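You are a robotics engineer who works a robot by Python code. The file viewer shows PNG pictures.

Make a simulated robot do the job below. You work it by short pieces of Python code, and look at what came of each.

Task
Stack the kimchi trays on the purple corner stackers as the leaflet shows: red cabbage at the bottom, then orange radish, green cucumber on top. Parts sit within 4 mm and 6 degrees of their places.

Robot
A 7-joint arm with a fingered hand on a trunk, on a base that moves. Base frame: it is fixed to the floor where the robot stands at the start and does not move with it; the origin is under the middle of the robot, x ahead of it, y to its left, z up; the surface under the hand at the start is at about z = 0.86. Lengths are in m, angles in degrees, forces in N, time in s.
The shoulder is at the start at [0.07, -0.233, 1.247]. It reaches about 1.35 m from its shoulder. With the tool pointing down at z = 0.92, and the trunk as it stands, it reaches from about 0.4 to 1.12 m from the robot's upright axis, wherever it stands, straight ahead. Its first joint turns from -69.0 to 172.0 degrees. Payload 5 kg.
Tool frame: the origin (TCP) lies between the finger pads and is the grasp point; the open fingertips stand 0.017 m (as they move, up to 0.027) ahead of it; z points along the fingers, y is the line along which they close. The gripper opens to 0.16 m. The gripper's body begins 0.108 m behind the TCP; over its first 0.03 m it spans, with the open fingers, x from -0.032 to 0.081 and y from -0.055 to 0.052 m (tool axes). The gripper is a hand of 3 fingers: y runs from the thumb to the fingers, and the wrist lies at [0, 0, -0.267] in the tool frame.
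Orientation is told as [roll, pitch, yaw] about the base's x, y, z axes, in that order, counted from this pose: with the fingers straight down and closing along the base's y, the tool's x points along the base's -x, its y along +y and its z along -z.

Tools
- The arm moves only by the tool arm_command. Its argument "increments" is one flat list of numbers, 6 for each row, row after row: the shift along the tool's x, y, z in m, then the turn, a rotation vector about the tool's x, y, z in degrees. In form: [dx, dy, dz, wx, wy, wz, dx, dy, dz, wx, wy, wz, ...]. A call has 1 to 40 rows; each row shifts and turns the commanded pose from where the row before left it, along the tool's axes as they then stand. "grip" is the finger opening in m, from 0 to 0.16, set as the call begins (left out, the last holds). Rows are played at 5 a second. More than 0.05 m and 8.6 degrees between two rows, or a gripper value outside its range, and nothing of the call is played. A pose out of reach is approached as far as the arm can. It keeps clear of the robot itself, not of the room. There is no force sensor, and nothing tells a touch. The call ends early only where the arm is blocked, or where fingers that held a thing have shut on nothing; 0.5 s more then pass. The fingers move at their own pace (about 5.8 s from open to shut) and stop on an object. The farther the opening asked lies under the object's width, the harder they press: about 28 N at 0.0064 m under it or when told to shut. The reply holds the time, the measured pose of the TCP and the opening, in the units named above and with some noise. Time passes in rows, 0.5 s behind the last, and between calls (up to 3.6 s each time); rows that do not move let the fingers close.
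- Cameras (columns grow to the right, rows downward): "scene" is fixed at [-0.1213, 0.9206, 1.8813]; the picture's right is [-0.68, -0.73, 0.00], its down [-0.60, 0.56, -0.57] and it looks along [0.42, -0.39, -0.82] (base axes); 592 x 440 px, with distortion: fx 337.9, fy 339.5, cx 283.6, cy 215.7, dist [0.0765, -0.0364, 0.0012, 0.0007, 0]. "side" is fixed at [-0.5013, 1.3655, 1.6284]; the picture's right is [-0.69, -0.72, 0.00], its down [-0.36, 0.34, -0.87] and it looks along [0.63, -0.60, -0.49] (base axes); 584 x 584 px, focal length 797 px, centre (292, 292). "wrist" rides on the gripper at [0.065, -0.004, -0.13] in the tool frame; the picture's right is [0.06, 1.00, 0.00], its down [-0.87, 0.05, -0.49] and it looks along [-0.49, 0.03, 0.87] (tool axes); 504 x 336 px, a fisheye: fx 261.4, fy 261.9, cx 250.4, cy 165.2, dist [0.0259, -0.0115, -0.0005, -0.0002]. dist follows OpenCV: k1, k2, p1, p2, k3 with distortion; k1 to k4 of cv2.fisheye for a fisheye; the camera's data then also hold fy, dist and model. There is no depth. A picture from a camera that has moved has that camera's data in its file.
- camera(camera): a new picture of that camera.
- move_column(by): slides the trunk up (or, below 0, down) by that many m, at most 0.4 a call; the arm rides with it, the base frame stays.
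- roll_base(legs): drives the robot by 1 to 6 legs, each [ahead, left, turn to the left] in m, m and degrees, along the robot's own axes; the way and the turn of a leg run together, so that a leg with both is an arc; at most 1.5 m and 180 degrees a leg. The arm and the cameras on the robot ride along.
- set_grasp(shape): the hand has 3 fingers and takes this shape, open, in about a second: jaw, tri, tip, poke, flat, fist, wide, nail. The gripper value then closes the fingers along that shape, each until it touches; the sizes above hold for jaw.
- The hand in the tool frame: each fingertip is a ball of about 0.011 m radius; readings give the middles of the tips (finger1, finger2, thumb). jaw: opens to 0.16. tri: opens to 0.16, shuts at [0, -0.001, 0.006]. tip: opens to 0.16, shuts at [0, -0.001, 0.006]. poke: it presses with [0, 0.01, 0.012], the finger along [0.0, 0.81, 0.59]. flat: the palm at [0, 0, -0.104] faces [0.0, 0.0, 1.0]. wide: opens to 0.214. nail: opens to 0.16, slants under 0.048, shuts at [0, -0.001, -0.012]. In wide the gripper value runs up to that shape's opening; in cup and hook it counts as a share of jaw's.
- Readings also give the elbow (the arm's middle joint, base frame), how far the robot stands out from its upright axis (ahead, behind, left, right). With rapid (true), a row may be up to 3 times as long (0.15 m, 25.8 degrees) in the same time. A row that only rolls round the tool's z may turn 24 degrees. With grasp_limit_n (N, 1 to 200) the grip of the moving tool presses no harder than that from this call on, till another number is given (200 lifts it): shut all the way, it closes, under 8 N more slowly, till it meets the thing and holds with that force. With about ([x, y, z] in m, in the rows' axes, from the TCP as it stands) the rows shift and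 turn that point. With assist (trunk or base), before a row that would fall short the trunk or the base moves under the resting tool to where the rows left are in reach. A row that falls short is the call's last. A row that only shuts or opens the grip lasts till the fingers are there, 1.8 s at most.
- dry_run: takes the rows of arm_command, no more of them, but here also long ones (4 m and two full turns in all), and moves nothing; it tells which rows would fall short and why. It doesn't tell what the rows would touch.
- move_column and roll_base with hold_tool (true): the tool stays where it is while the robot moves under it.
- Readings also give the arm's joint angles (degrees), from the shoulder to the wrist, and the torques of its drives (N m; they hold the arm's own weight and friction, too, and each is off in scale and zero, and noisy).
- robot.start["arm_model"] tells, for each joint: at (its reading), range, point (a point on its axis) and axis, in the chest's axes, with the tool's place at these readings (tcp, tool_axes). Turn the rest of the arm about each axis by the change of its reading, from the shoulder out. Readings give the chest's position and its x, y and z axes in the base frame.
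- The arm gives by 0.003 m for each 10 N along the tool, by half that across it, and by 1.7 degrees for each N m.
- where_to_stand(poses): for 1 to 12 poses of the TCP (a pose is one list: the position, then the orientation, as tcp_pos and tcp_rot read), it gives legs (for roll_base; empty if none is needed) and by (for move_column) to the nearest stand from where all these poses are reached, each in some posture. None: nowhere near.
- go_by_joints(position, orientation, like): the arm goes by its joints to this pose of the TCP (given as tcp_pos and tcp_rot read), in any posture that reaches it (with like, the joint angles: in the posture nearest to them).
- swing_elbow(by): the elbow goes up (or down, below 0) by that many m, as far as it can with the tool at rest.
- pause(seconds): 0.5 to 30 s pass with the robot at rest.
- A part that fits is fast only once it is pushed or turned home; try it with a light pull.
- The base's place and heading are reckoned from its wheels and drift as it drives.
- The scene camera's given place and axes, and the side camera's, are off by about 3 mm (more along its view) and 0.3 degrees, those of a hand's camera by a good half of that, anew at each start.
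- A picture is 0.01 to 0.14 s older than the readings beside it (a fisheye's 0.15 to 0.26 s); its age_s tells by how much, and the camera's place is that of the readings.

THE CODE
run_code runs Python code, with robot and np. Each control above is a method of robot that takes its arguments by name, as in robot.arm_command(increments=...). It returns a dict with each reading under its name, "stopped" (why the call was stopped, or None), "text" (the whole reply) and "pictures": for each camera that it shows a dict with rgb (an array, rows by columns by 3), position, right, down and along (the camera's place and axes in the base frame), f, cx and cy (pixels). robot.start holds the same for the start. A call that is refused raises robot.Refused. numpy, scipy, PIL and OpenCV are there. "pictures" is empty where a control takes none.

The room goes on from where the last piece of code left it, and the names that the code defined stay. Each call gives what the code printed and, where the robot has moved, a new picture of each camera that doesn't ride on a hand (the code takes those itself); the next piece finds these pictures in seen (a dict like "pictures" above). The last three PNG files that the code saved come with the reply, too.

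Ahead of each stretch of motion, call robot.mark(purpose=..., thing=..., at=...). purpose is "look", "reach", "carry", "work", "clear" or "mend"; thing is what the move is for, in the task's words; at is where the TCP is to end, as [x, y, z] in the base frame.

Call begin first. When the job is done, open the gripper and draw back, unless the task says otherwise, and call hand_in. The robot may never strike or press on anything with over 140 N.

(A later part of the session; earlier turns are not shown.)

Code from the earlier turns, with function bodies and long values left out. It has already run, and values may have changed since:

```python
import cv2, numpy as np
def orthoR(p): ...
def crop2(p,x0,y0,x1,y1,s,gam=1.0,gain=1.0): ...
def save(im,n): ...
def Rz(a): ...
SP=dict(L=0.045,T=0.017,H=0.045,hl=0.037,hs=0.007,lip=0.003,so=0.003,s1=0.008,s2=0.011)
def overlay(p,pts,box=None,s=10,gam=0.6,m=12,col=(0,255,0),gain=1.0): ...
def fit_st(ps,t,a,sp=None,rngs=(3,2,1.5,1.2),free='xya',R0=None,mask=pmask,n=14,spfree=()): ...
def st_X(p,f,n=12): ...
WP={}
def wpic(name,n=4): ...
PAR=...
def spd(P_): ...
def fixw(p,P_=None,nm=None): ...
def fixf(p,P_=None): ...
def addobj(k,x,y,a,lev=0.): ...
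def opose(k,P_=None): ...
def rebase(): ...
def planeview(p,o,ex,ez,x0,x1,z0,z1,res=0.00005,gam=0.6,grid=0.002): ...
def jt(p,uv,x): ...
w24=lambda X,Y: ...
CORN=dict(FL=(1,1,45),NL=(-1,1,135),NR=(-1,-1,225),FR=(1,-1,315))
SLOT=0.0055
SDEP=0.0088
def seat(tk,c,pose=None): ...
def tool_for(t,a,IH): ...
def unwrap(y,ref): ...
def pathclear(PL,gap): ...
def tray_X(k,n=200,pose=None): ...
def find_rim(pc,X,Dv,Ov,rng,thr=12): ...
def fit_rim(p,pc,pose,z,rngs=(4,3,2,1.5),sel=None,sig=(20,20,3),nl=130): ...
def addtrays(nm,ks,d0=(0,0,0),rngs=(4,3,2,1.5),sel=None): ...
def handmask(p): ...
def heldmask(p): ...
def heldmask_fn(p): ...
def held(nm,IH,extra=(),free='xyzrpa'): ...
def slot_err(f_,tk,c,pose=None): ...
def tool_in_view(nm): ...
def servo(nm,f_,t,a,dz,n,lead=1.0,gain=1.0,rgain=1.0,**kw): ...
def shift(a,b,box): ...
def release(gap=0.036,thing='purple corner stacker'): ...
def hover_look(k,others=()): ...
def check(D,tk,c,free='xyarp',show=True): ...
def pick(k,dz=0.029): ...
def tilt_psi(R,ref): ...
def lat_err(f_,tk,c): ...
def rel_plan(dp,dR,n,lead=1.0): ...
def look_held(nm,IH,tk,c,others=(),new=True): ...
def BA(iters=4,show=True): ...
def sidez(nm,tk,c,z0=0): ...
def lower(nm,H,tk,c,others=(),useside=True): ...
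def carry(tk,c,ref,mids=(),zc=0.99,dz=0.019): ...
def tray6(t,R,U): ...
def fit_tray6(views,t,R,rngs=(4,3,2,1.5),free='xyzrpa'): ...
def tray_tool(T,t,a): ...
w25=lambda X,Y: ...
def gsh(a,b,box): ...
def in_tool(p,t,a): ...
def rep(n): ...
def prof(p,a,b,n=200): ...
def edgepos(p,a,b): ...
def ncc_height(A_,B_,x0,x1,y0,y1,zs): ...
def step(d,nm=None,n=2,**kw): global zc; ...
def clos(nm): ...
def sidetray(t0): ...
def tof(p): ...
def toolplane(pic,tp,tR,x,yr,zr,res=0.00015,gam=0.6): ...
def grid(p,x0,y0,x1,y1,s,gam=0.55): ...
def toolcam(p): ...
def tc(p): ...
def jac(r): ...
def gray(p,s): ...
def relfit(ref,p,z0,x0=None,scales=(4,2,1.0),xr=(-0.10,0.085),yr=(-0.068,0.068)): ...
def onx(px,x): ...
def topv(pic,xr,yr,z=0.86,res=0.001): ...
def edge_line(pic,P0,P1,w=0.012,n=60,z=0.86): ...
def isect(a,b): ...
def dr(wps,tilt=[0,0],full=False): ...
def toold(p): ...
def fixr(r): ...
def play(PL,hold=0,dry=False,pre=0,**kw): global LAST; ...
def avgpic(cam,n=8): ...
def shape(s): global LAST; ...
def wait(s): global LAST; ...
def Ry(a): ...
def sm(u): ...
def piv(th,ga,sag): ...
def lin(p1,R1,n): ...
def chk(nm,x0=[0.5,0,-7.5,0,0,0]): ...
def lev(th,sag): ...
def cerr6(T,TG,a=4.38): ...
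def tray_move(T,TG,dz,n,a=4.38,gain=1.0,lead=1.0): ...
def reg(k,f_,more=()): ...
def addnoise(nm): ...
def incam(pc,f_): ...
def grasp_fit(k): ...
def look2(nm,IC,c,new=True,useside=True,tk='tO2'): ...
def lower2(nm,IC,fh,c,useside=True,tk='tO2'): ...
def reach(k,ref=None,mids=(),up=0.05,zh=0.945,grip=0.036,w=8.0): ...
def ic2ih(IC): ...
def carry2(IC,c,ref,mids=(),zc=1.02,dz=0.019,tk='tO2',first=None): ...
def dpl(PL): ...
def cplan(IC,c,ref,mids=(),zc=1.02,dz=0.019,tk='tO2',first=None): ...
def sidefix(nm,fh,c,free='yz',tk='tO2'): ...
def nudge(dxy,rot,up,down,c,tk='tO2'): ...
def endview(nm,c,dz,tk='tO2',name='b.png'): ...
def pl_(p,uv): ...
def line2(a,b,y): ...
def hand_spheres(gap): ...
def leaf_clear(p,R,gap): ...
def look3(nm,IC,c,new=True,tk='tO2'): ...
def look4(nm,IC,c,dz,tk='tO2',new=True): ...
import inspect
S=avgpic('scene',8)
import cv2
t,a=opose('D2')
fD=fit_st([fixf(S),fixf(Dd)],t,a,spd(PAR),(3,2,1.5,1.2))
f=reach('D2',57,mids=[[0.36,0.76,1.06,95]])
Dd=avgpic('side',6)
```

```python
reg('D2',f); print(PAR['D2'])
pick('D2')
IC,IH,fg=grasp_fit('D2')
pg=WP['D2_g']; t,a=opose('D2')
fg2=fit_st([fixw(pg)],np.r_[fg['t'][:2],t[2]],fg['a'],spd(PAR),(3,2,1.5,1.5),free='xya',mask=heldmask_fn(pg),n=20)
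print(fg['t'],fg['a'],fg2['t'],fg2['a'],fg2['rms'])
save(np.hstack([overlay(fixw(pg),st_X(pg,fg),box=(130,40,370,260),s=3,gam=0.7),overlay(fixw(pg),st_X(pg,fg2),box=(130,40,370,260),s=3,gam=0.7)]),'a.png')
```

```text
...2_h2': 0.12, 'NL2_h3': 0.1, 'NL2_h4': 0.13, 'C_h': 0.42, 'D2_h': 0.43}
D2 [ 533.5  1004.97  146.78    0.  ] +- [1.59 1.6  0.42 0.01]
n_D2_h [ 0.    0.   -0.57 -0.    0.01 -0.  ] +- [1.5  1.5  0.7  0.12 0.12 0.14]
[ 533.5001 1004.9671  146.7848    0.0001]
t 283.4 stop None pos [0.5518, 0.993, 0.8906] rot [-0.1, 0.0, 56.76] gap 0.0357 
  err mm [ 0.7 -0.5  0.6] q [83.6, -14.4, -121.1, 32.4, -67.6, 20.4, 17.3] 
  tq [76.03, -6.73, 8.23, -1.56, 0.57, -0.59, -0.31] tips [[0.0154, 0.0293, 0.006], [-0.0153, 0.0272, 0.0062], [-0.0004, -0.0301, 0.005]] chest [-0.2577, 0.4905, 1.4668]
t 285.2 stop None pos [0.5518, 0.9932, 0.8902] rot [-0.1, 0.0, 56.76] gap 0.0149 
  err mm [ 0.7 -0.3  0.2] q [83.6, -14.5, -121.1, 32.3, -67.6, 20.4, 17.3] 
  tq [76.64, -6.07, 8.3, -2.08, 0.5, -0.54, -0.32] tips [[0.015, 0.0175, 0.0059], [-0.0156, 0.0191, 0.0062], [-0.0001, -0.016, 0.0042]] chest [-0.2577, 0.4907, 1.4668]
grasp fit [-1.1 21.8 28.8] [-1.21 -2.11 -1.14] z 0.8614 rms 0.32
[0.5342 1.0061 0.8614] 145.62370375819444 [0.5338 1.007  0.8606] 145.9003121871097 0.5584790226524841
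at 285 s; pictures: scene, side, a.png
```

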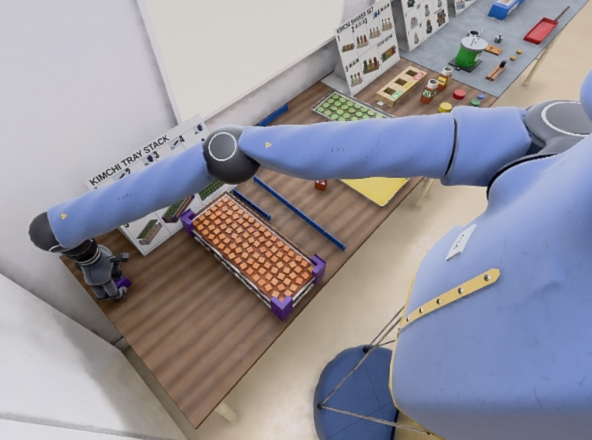

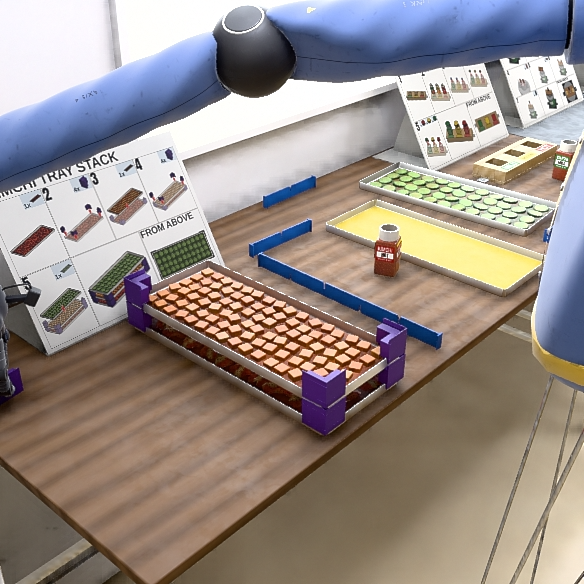

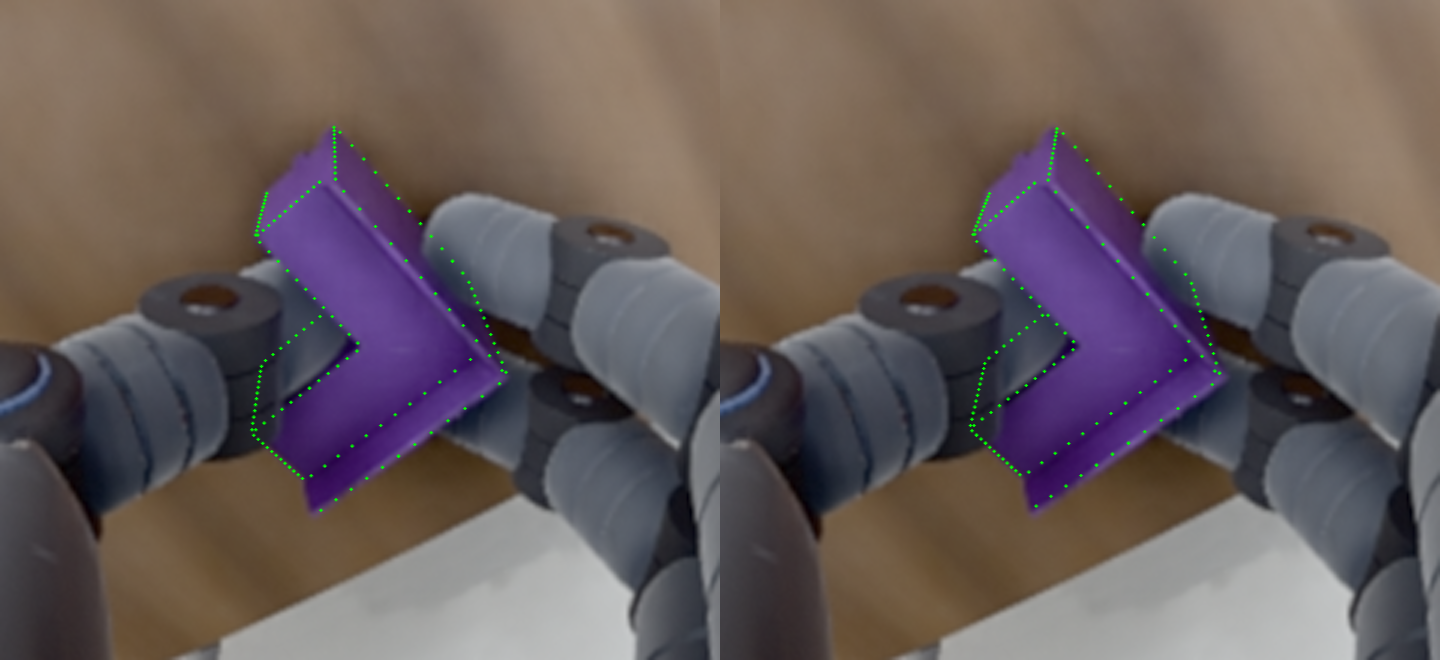

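```python
rebase()
for mids in ([[0.52,0.85,1.04,115],[0.53,0.65,1.04,195]],[[0.53,0.8,1.04,140]],[[0.54,0.85,1.04,115],[0.55,0.65,1.04,195]]):
    PL=cplan(IC,'FR',229,mids); pathclear(PL,0.015); print(dpl(PL)); print(np.round([np.r_[p,ps,leaf_clear(p,R,0.015)[0]] for p,R,ps in PL],3)[::3])
```

```text
rows 28 leaflet 0.0423 wall 0.1709
28 every row is in reach
[[  0.552   0.993   0.898  56.76    0.07 ]
 [  0.551   0.988   0.998  58.772   0.1  ]
 [  0.538   0.931   1.028  81.981   0.103]
 [  0.528   0.874   1.035 105.191   0.112]
 [  0.524   0.816   1.039 128.401   0.128]
 [  0.525   0.758   1.04  151.611   0.14 ]
 [  0.529   0.7     1.039 174.821   0.139]
 [  0.542   0.639   1.036 198.032   0.123]
 [  0.574   0.574   1.021 221.242   0.083]
 [  0.589   0.547   0.968 230.564   0.042]]
rows 27 leaflet 0.0423 wall 0.171
27 every row is in reach
[[  0.552   0.993   0.898  56.76    0.07 ]
 [  0.551   0.986   0.998  59.891   0.099]
 [  0.545   0.931   1.025  83.685   0.096]
 [  0.539   0.875   1.032 107.48    0.102]
 [  0.539   0.817   1.035 131.274   0.115]
 [  0.544   0.756   1.034 155.068   0.121]
 [  0.556   0.692   1.031 178.863   0.112]
 [  0.571   0.625   1.024 202.657   0.09 ]
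 [  0.587   0.559   0.996 226.452   0.059]]
rows 28 leaflet 0.0423 wall 0.1708
28 every row is in reach
[[  0.552   0.993   0.898  56.76    0.07 ]
 [  0.551   0.988   0.998  58.769   0.1  ]
 [  0.547   0.931   1.028  81.968   0.096]
 [  0.543   0.874   1.035 105.168   0.099]
 [  0.543   0.816   1.039 128.368   0.112]
 [  0.545   0.759   1.04  151.567   0.123]
 [  0.549   0.7     1.039 174.767   0.122]
 [  0.558   0.64    1.036 197.967   0.109]
 [  0.579   0.575   1.021 221.167   0.079]
 [  0.589   0.547   0.968 230.564   0.042]]
at 285 s; pictures: scene, side
```

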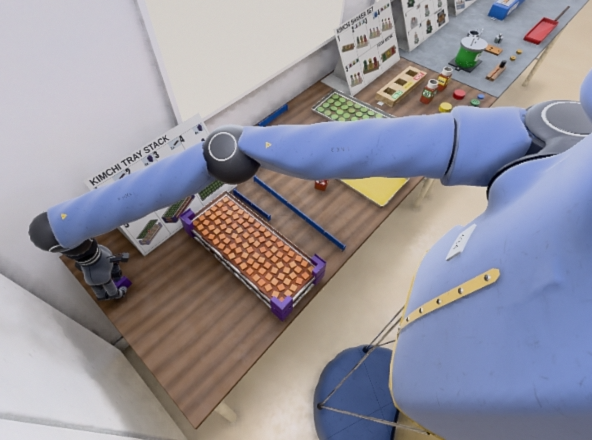

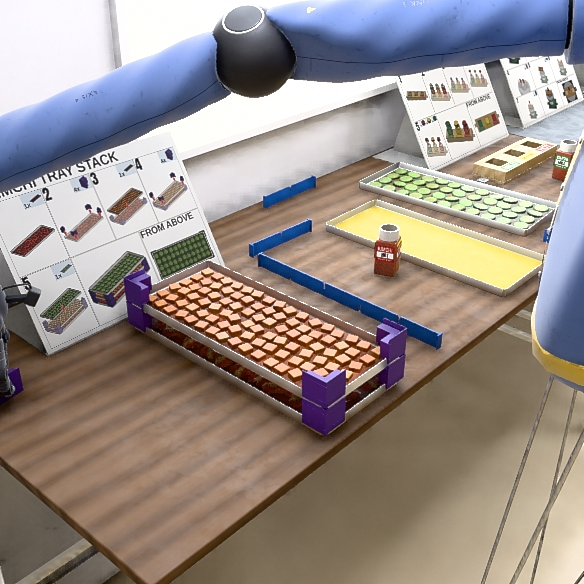

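```python
carry2(IC,'FR',229,[[0.53,0.8,1.04,140]])
IC0=IC
IC,fh=look2('FR2_h',IC,'FR')
print(PAR['tO2'])
```

```text
[0.5892 0.5474 0.949 ] [-1.3786 -1.9049] 230.56365153570735
rot miss [-0.  0.  0.]
rows 27 leaflet 0.0423 wall 0.1709
t 291.1 stop None pos [0.5872, 0.544, 0.9653] rot [2.5, 0.2, -129.44] gap 0.0135 
  err mm [-2.  -3.4 -2.7] q [103.6, 31.9, -130.4, 94.2, -57.5, 6.7, -148.5] 
  tq [65.59, -7.98, 13.42, -0.21, 0.57, -0.59, -0.3] tips [[0.015, 0.0144, 0.0051], [-0.0148, 0.0167, 0.0049], [-0.0003, -0.0154, 0.004]] chest [-0.2551, 0.4845, 1.4663]
FR2_h tO2 [0.3662 0.6152 4.495 ] d [-0.2425  0.6157  0.1162] 68 0.24
...L2_h3': 0.1, 'NL2_h4': 0.13, 'C_h': 0.42, 'D2_h': 0.43, 'FR2_h': 0.14}
tO2 [366.42 614.63   4.39  48.44] +- [0.49 0.45 0.05 0.27]
n_FR2_h [ 0.48 -0.87  0.1  -0.05  0.09 -0.07] +- [0.59 0.81 0.65 0.11 0.08 0.11]
FR slot err mm (corner, legx end, legy end; seat axes) [[-4.7, 1.7, 15.9], [-4.7, 2.1, 15.0], [-5.1, 1.7, 15.7]] rot [-0.19  1.25  0.57] rms 0.36
FR slot err mm (corner, legx end, legy end; seat axes) [[-3.1, 2.1, 16.3], [-3.1, 1.7, 16.8], [-2.7, 2.1, 17.0]] rot [ 1.   -0.76 -0.6 ] rms 0.4
[366.4245 614.6284   4.3921  48.4449]
at 291 s; pictures: scene, side, a.png
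```

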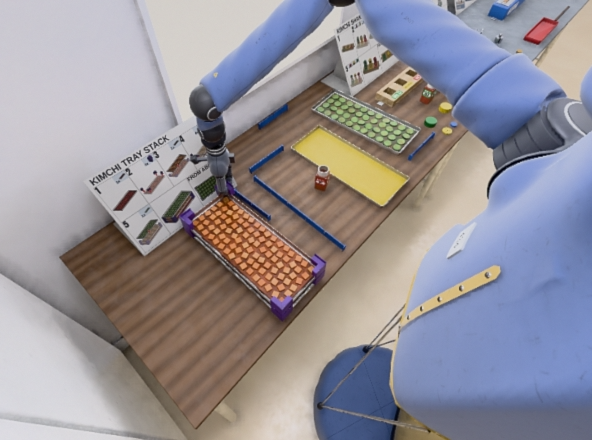

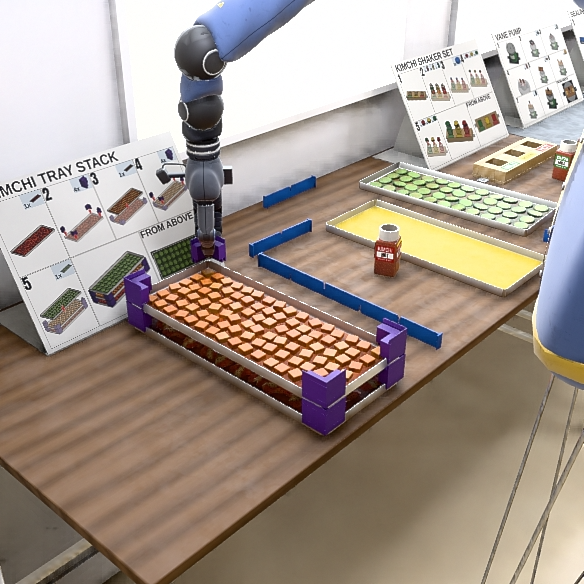

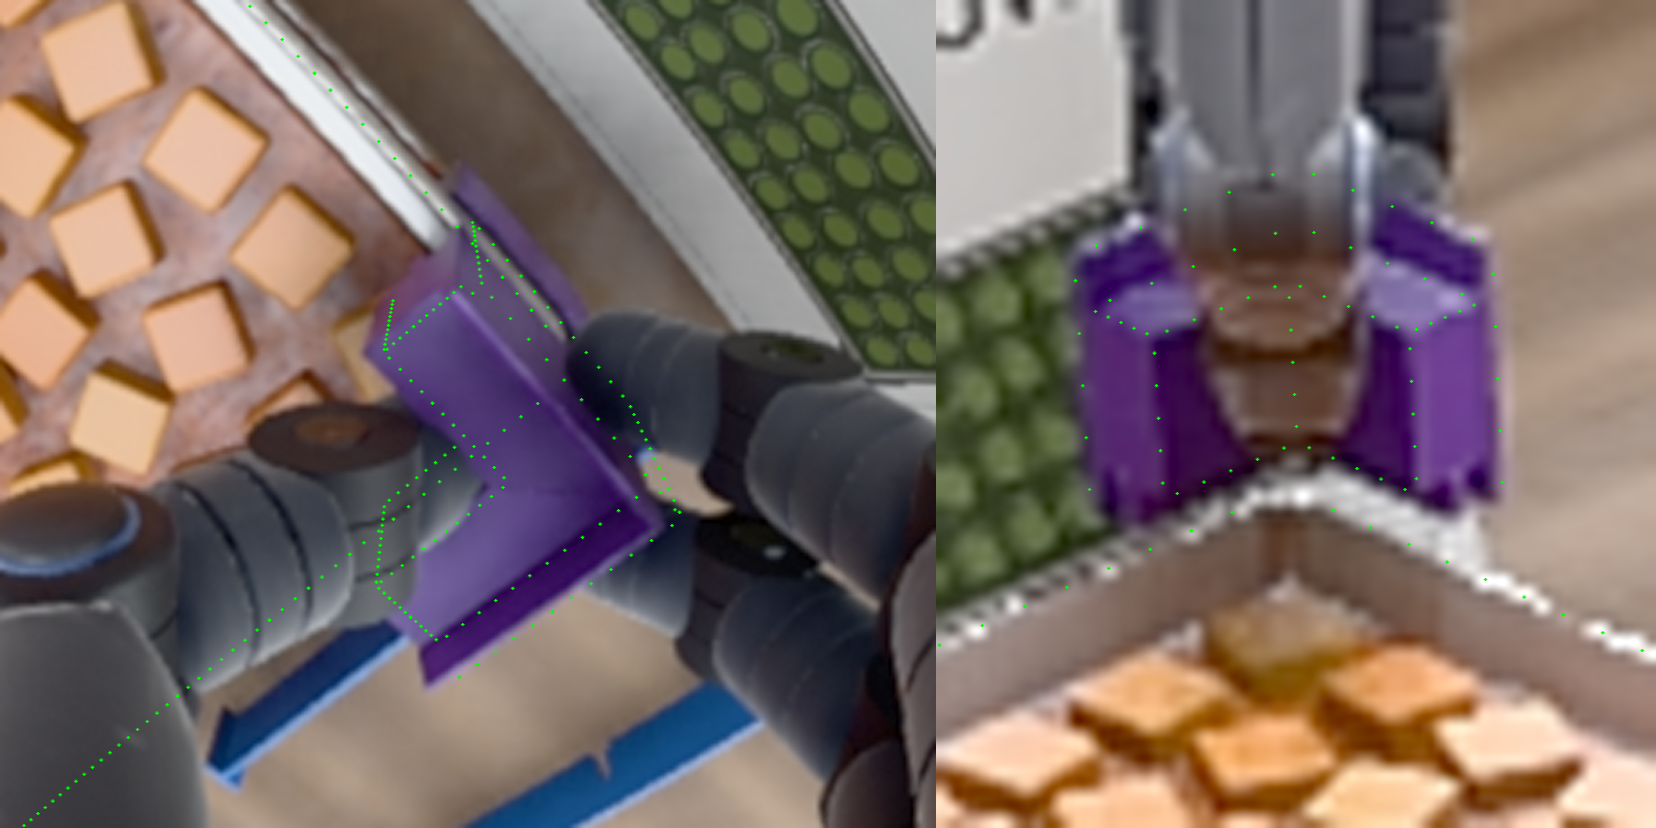

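```python
p=wpic('FR2_h',8); p['side']=avgpic('side',6); heldmask(p); addtrays('FR2_h',['tO2'],(0,0,0),(3,2,1.5)); BA(3,['n_FR2_h','tO2'])
pc=fixw(p,None,'FR2_h'); C=orthoR(pc)
best=None
for sh in (0,-0.002,-0.004):
    f_=fit_st([pc],pc['position']+C.T@IC0[0]+p['tR'][:,1]*sh,0,spd(PAR),(6,5,4,3,2,1.5,1.2),free='xyzrpa',R0=C.T@IC0[1],mask=heldmask_fn(p),n=20); slot_err(f_,'tO2','FR'); print(f_['n'])
    if best is None or f_['n']>best['n']: best=f_
IC=incam(pc,best)
IC,fh=look2('FR2_h',IC,'FR',new=False)
```

```text
FR2_h tO2 [0.3664 0.6145 4.4688] d [-0.0071 -0.1362  0.0768] 69 0.07
...L2_h3': 0.1, 'NL2_h4': 0.13, 'C_h': 0.42, 'D2_h': 0.43, 'FR2_h': 0.14}
tO2 [366.43 614.63   4.39  48.45] +- [0.49 0.45 0.05 0.27]
n_FR2_h [ 0.45 -0.84  0.08 -0.05  0.09 -0.07] +- [0.59 0.81 0.64 0.11 0.08 0.1 ]
FR slot err mm (corner, legx end, legy end; seat axes) [[-1.0, 1.6, 19.0], [-1.0, 1.6, 19.2], [-1.0, 1.5, 17.4]] rot [-2.29 -0.29  0.08] rms 0.44
153
FR slot err mm (corner, legx end, legy end; seat axes) [[-0.9, 1.6, 19.0], [-0.9, 1.6, 19.3], [-0.9, 1.6, 17.4]] rot [-2.27 -0.36 -0.01] rms 0.44
153
FR slot err mm (corner, legx end, legy end; seat axes) [[-0.9, 1.6, 19.1], [-0.9, 1.6, 19.4], [-0.8, 1.6, 17.5]] rot [-2.26 -0.43 -0.04] rms 0.43
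151
FR2_h tO2 [0.3664 0.6145 4.471 ] d [-0.0202 -0.1248  0.0791] 70 0.08
...L2_h3': 0.1, 'NL2_h4': 0.13, 'C_h': 0.42, 'D2_h': 0.43, 'FR2_h': 0.14}
tO2 [366.43 614.63   4.39  48.45] +- [0.49 0.45 0.05 0.27]
n_FR2_h [ 0.47 -0.86  0.09 -0.05  0.09 -0.08] +- [0.59 0.81 0.64 0.11 0.08 0.1 ]
FR slot err mm (corner, legx end, legy end; seat axes) [[-1.0, 1.6, 19.0], [-1.0, 1.6, 19.3], [-1.0, 1.6, 17.4]] rot [-2.27 -0.31  0.  ] rms 0.44
FR slot err mm (corner, legx end, legy end; seat axes) [[-1.4, 1.9, 18.7], [-1.4, 2.1, 18.5], [-1.6, 1.9, 17.4]] rot [-1.88  0.21  0.28] rms 0.41
at 291 s; pictures: a.png
```

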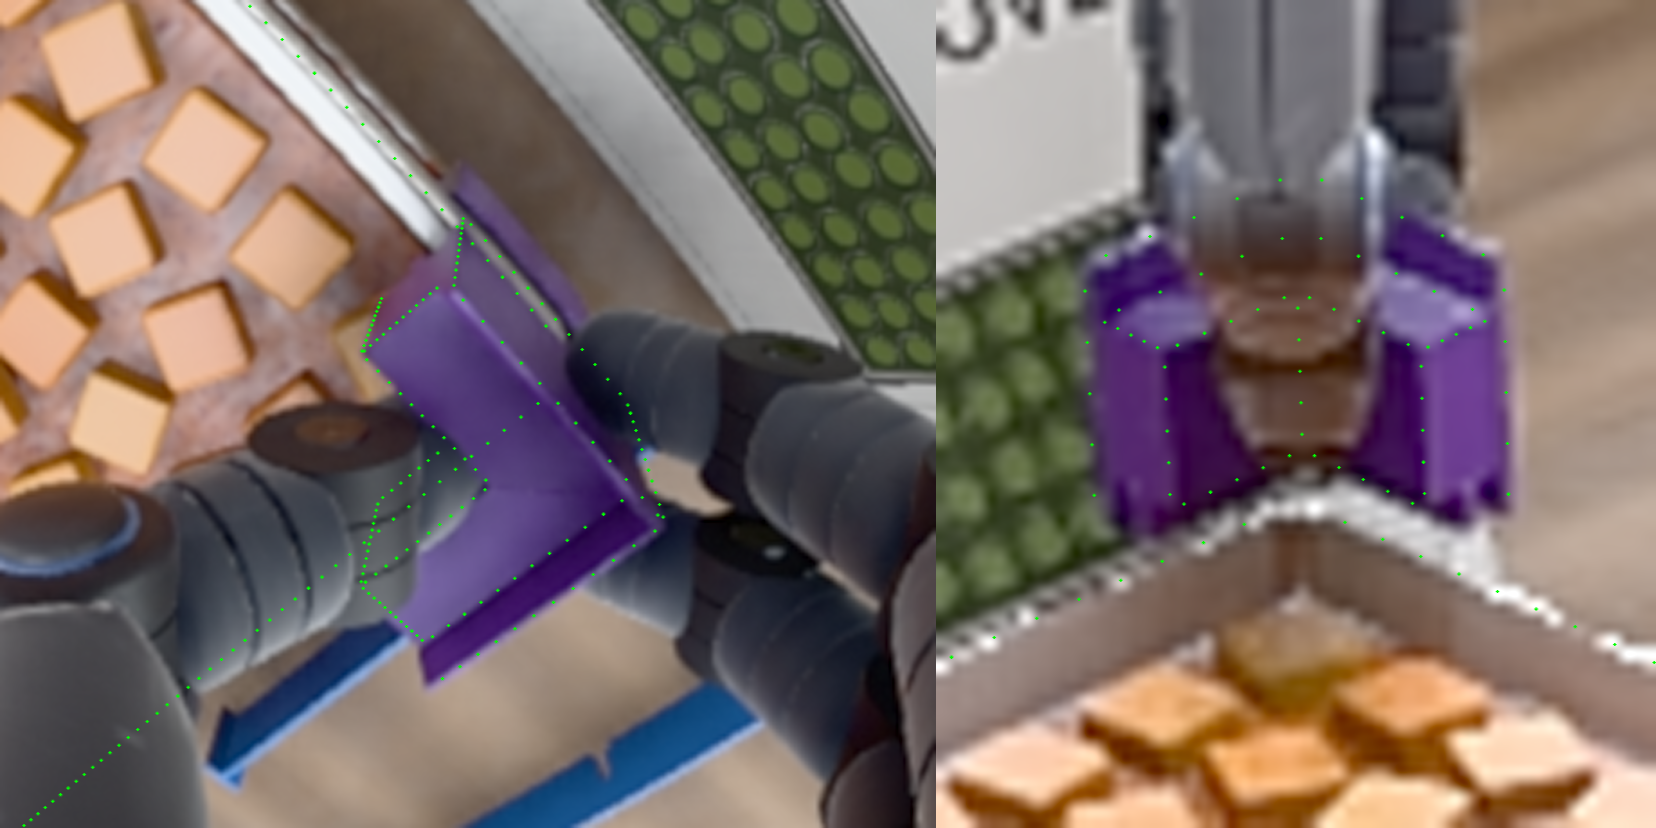

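```python
p=WP['FR2_h']; pc=fixw(p,None,'FR2_h')
save(overlay(pc,np.vstack([st_X(p,fh),tray_X('tO2',40)]),box=(0,0,400,300),s=3.6,gam=0.8),'a.png')
t,a=seat('tO2','FR'); R=Rz(a-225)
save(planeview(pc,t+[0,0,SDEP]+R[:,0]*0.05,R[:,1],R[:,0],-0.008,0.022,-0.015,0.03),'b.png')
```

```text
at 291 s; pictures: a.png, b.png
```

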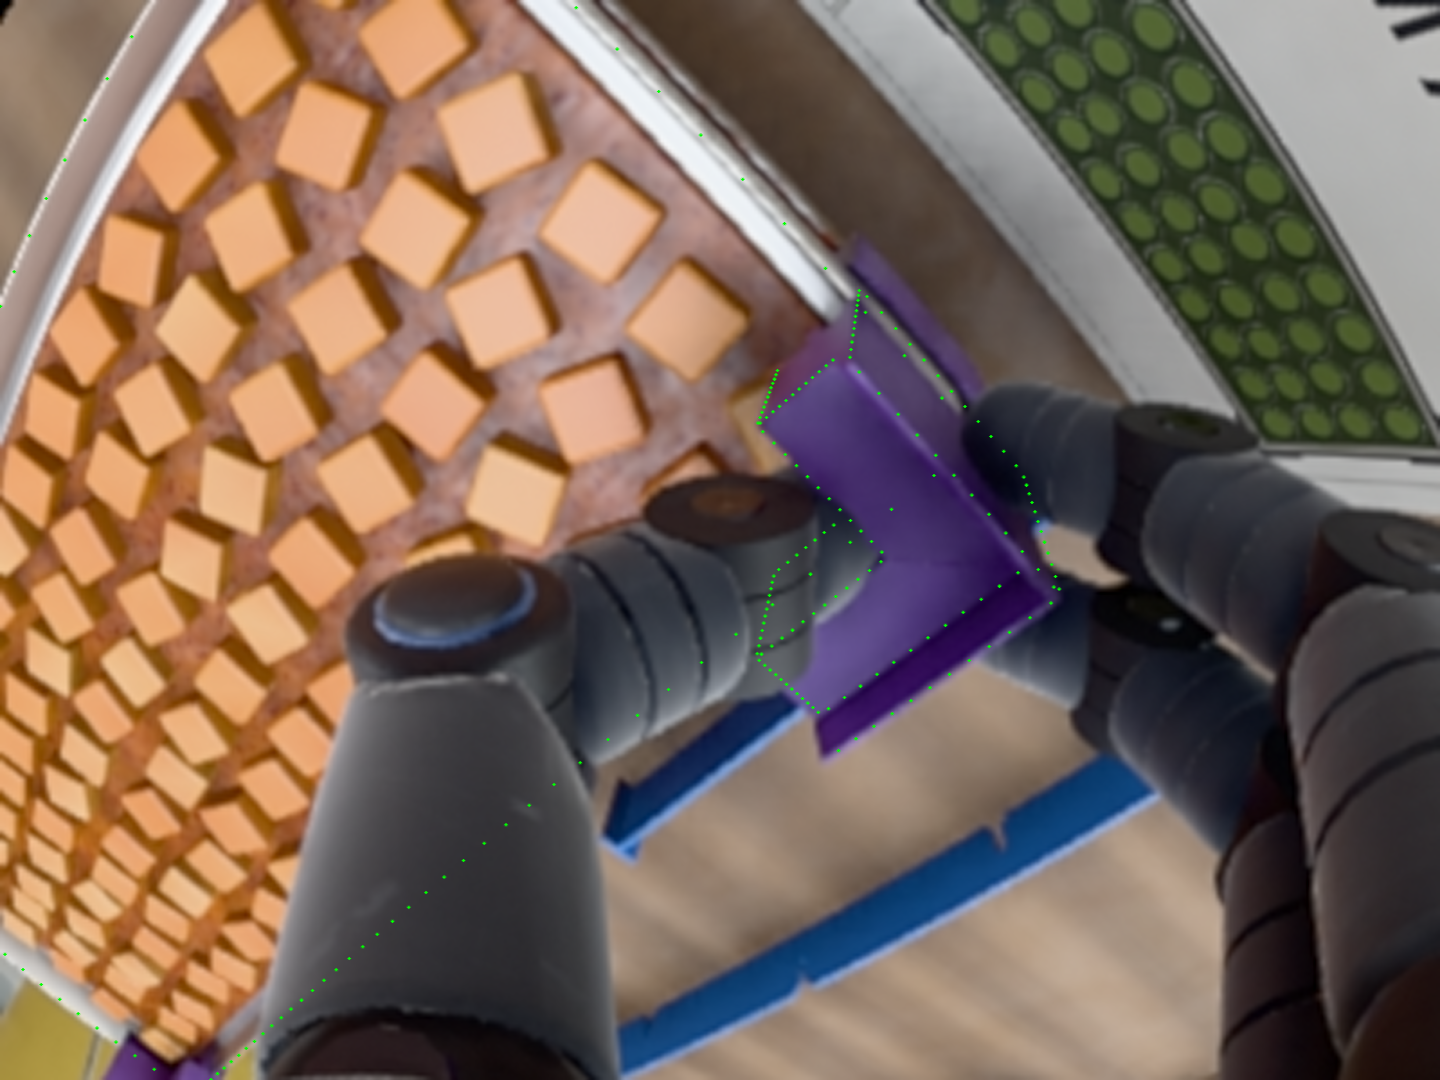

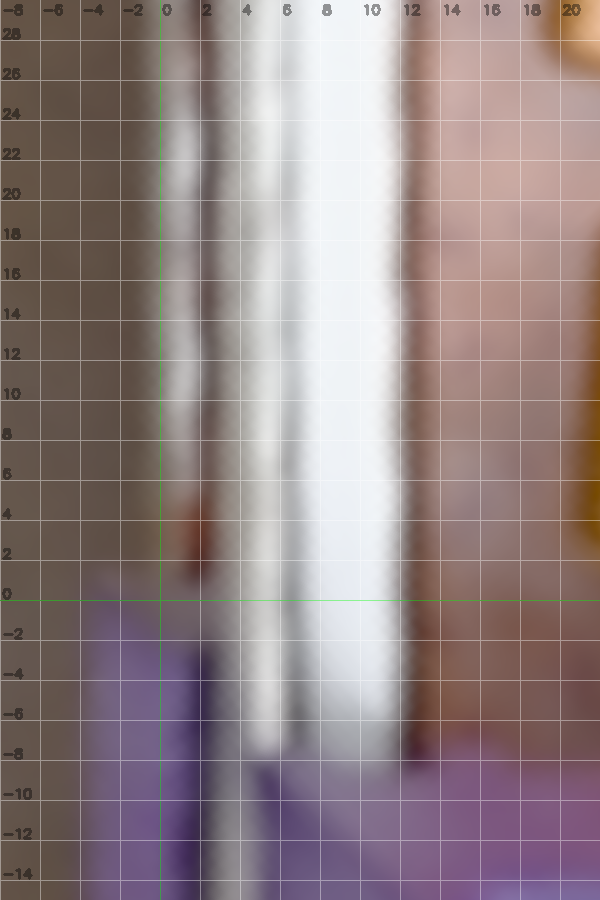

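```python
t,a=seat('tO2','FR'); R=Rz(a-225); tFR=t+R@[0.0005,0.0005,0]
servo('FR2_h',fh,tFR,a,0.012,3,lead=0.8,gain=0.9,rgain=0.9)
IC,fh=look2('FR2_h2',IC,'FR')
endview('FR2_h2','FR',0.012)
```

```text
servo mm [ 1.9  1.8 -6.4] deg [ 0.06  1.7  -0.25]
t 291.9 stop None pos [0.59, 0.5485, 0.9605] rot [1.0, -0.6, -129.44] gap 0.0135 
  err mm [0.9 2.7 1.6] q [102.9, 31.5, -130.2, 92.3, -57.3, 8.8, -149.6] 
  tq [68.11, -6.17, 13.4, 0.28, 0.52, -0.49, -0.28] tips [[0.015, 0.0144, 0.0051], [-0.0148, 0.0167, 0.0049], [-0.0003, -0.0154, 0.004]] chest [-0.2549, 0.4848, 1.4663]
FR2_h2 tO2 [0.3678 0.6148 4.4073] d [1.3373 0.2176 0.0148] 69 0.12
...2_h4': 0.12, 'C_h': 0.42, 'D2_h': 0.43, 'FR2_h': 0.15, 'FR2_h2': 0.12}
tO2 [366.57 614.63   4.39  48.46] +- [0.46 0.44 0.05 0.26]
n_FR2_h2 [-1.3  -0.06 -0.18  0.   -0.03 -0.  ] +- [0.55 0.8  0.7  0.11 0.08 0.12]
FR slot err mm (corner, legx end, legy end; seat axes) [[3.4, 1.4, 12.9], [3.4, 1.7, 13.4], [3.1, 1.4, 12.7]] rot [-0.28 -0.72  0.39] rms 0.4
FR slot err mm (corner, legx end, legy end; seat axes) [[3.4, 1.4, 13.5], [3.4, 1.7, 13.8], [3.1, 1.4, 13.4]] rot [-0.08 -0.4   0.34] rms 0.41
at 292 s; pictures: scene, side, a.png, b.png
```

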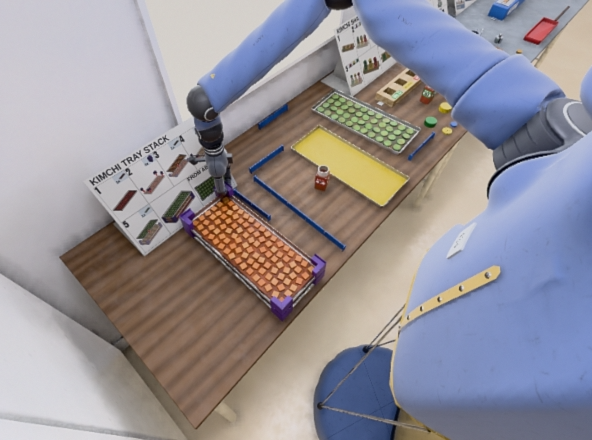

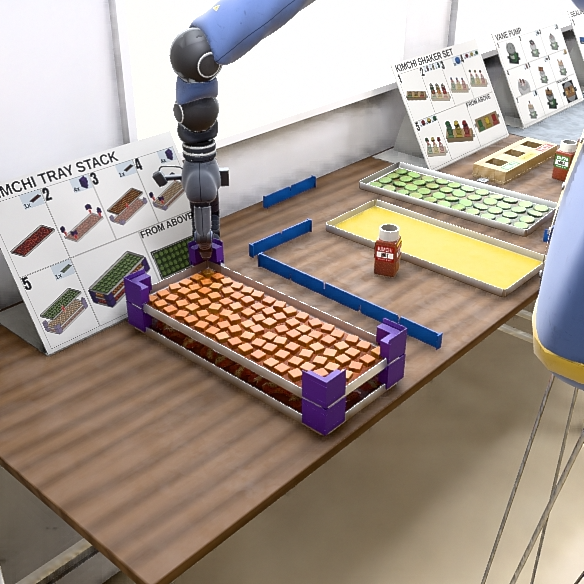

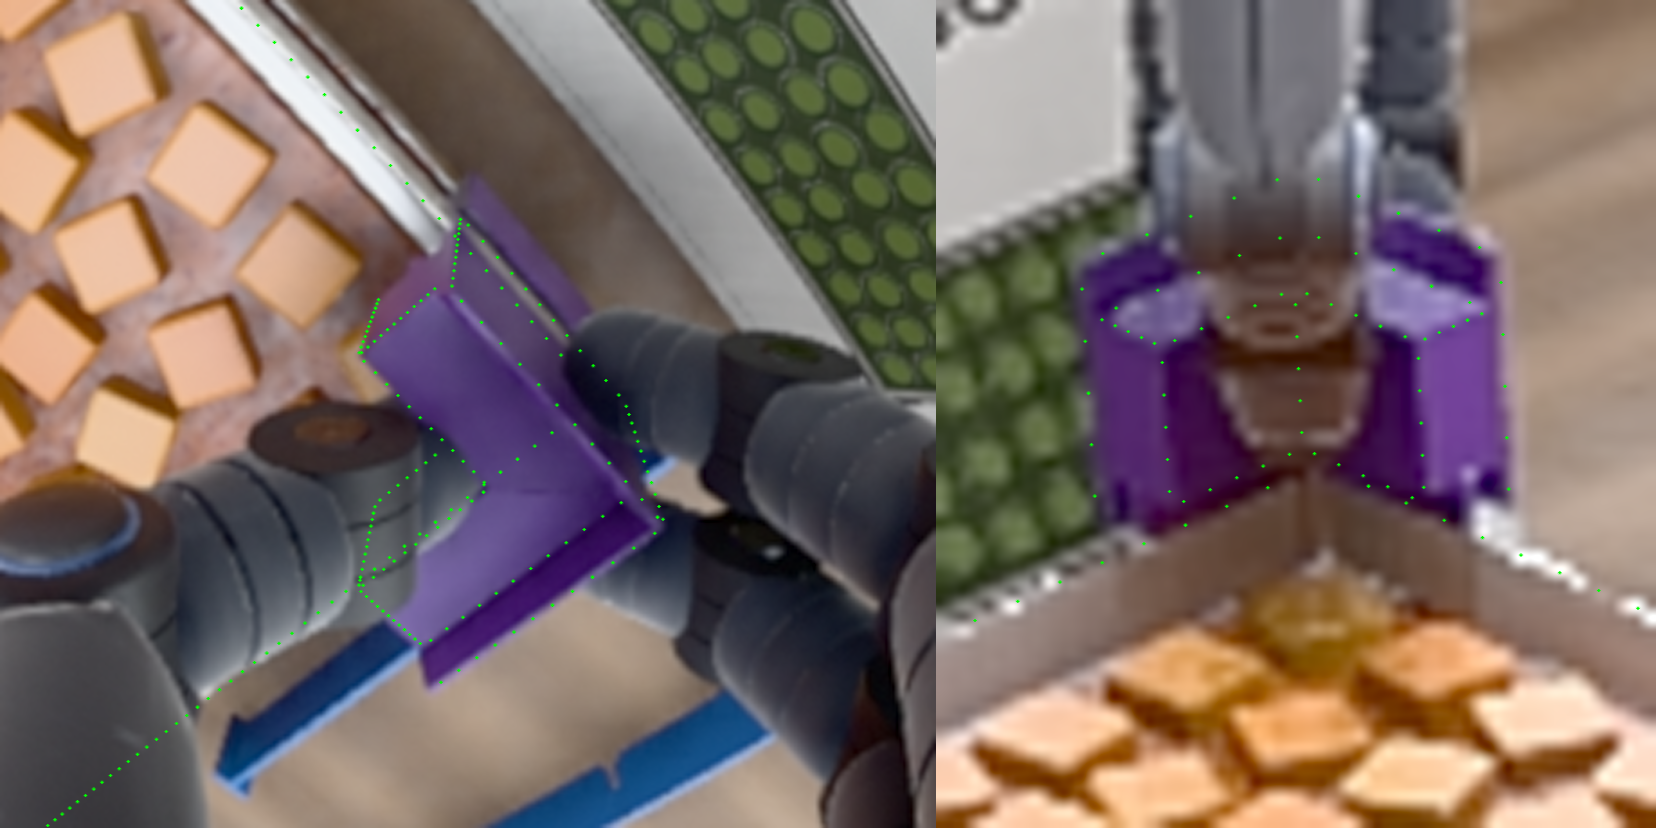

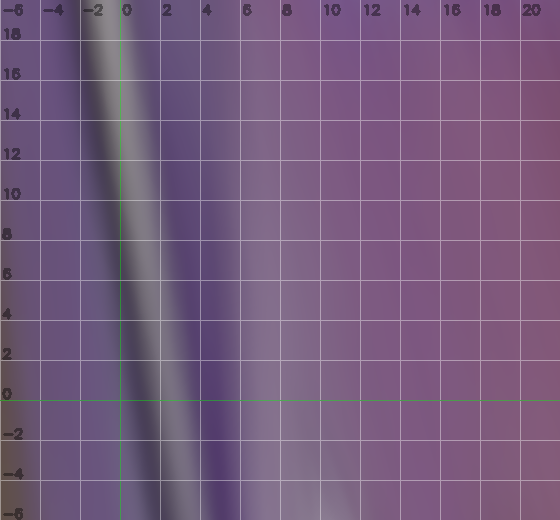

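```python
t,a=seat('tO2','FR'); R=Rz(a-225); tFR=t+R@[0.0006,0.0006,0]
servo('FR2_h2',fh,tFR,a,0.0108,3,lead=0.8,gain=0.9,rgain=0.7)
IC,fh=look2('FR2_h3',IC,'FR')
```

```text
servo mm [ 1.  -2.2 -2.7] deg [-0.28  0.04 -0.23]
t 292.7 stop None pos [0.5901, 0.5453, 0.9582] rot [0.9, -1.1, -129.94] gap 0.0135 
  err mm [-0.9 -1.   0.4] q [102.6, 31.4, -130.3, 91.9, -57.6, 9.2, -149.4] 
  tq [68.04, -6.43, 13.37, 0.11, 0.51, -0.5, -0.38] tips [[0.015, 0.0144, 0.0051], [-0.0148, 0.0167, 0.0049], [-0.0003, -0.0154, 0.004]] chest [-0.2551, 0.4846, 1.4663]
FR2_h3 tO2 [0.3671 0.611  4.5896] d [ 0.5773 -3.625   0.1963] 45 0.16
...h': 0.42, 'D2_h': 0.43, 'FR2_h': 0.14, 'FR2_h2': 0.12, 'FR2_h3': 0.19}
tO2 [366.58 614.47   4.39  48.41] +- [0.44 0.42 0.05 0.26]
n_FR2_h3 [-0.18  1.85  0.74  0.04  0.06 -0.06] +- [0.59 0.86 0.8  0.11 0.11 0.12]
FR slot err mm (corner, legx end, legy end; seat axes) [[1.5, 1.8, 9.8], [1.5, 1.8, 10.1], [1.5, 1.8, 10.5]] rot [ 0.92 -0.4  -0.02] rms 0.37
FR slot err mm (corner, legx end, legy end; seat axes) [[1.3, 2.0, 10.2], [1.3, 2.0, 10.3], [1.3, 2.0, 11.0]] rot [ 1.21 -0.1   0.  ] rms 0.45
at 293 s; pictures: scene, side, a.png
```

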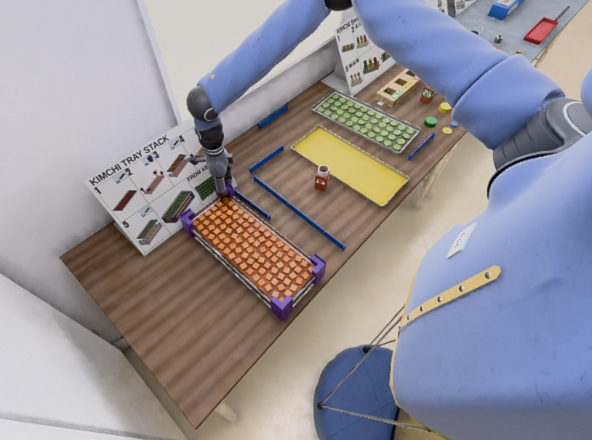

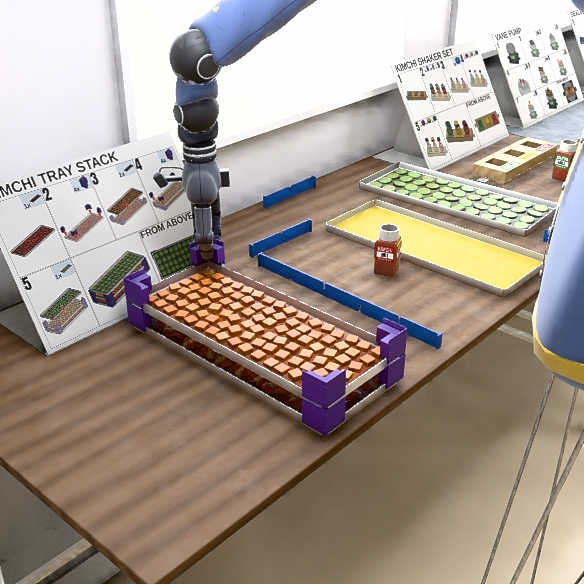

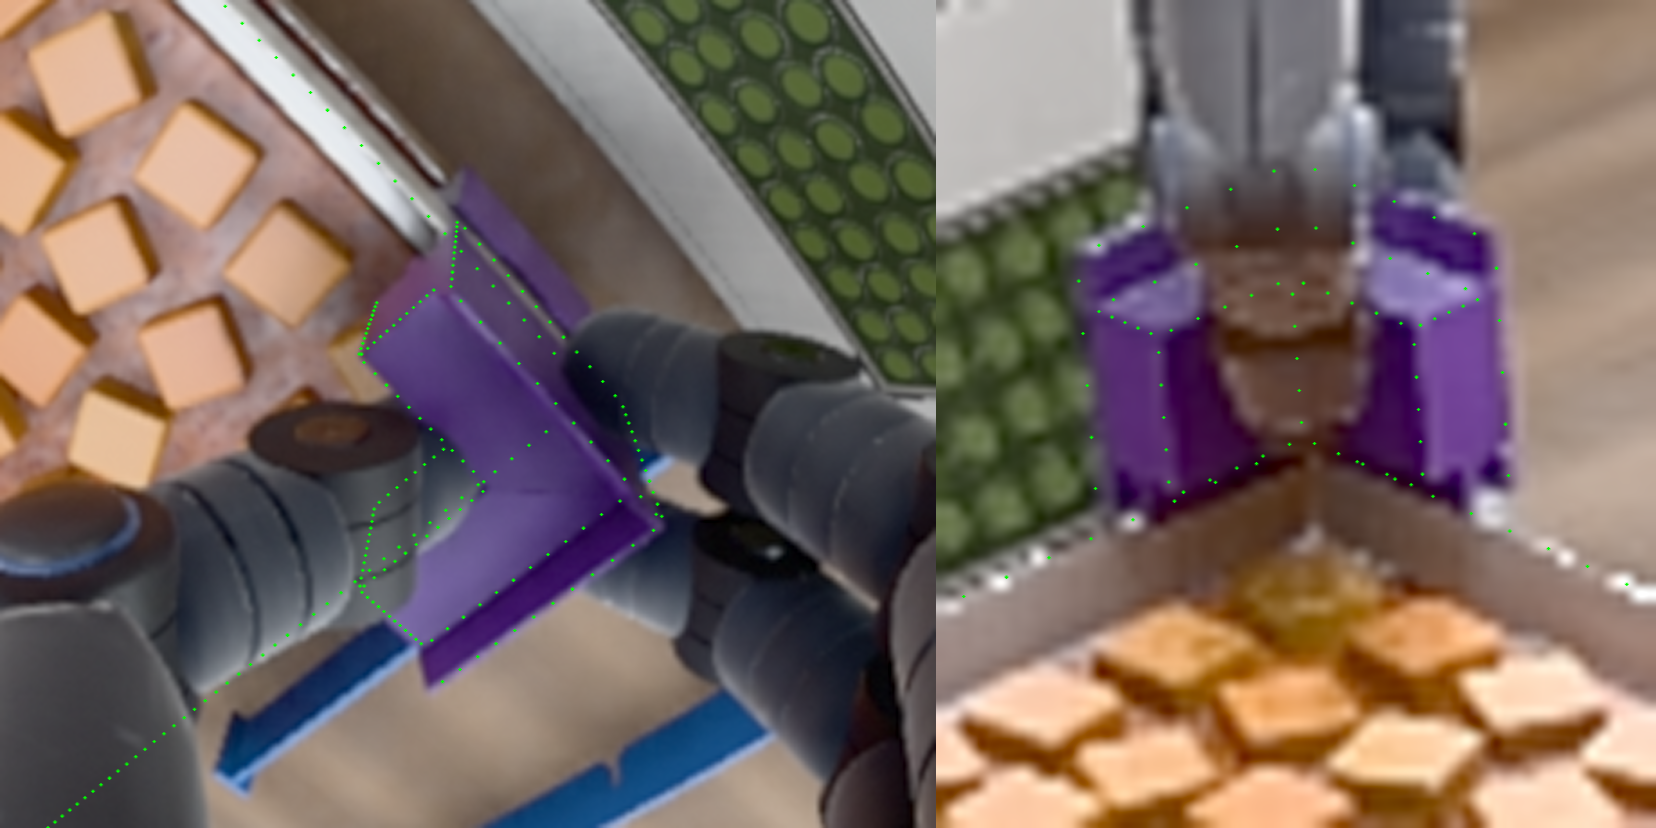

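```python
f4,f5=look4('FR2_h3b',IC,'FR',0.0105)
p2=WP['FR2_h2']; p3=WP['FR2_h3b']
v,rms=relfit(p2,p3,0.9605-0.921,xr=(0.0,0.085),yr=(-0.11,-0.03)); print(v,rms)
print('hand moved (base) approx',-(p2['tR']@v[:3]),-(p2['tR']@v[3:]))
p=WP['FR2_h3b']; 
for z in (0.9286,):
    pose,_,rms=fit_rim(p,fixw(p),[0.3665,0.6146,4.39],z,(3,2,1.5)); print(pose,len(_[0]),rms)
```

```text
FR slot err mm (corner, legx end, legy end; seat axes) [[-0.7, 1.7, 9.5], [-0.7, 1.8, 9.5], [-0.7, 1.7, 10.3]] rot [ 1.16 -0.05  0.07] rms 0
FR slot err mm (corner, legx end, legy end; seat axes) [[2.1, 3.6, 11.8], [2.1, 3.6, 11.9], [2.0, 3.6, 12.7]] rot [ 1.16 -0.05  0.07] rms 0.37
[ 1.4109 -1.0568 -3.4198 -0.6755  0.5828 -0.6524] 0.056419473
hand moved (base) approx [-0.0568 -1.8262 -3.3859] [-0.0166  0.8793 -0.6695]
[0.3665 0.6152 4.4227] 1 0.008375889592659887
at 293 s; pictures: d.png, a.png
```

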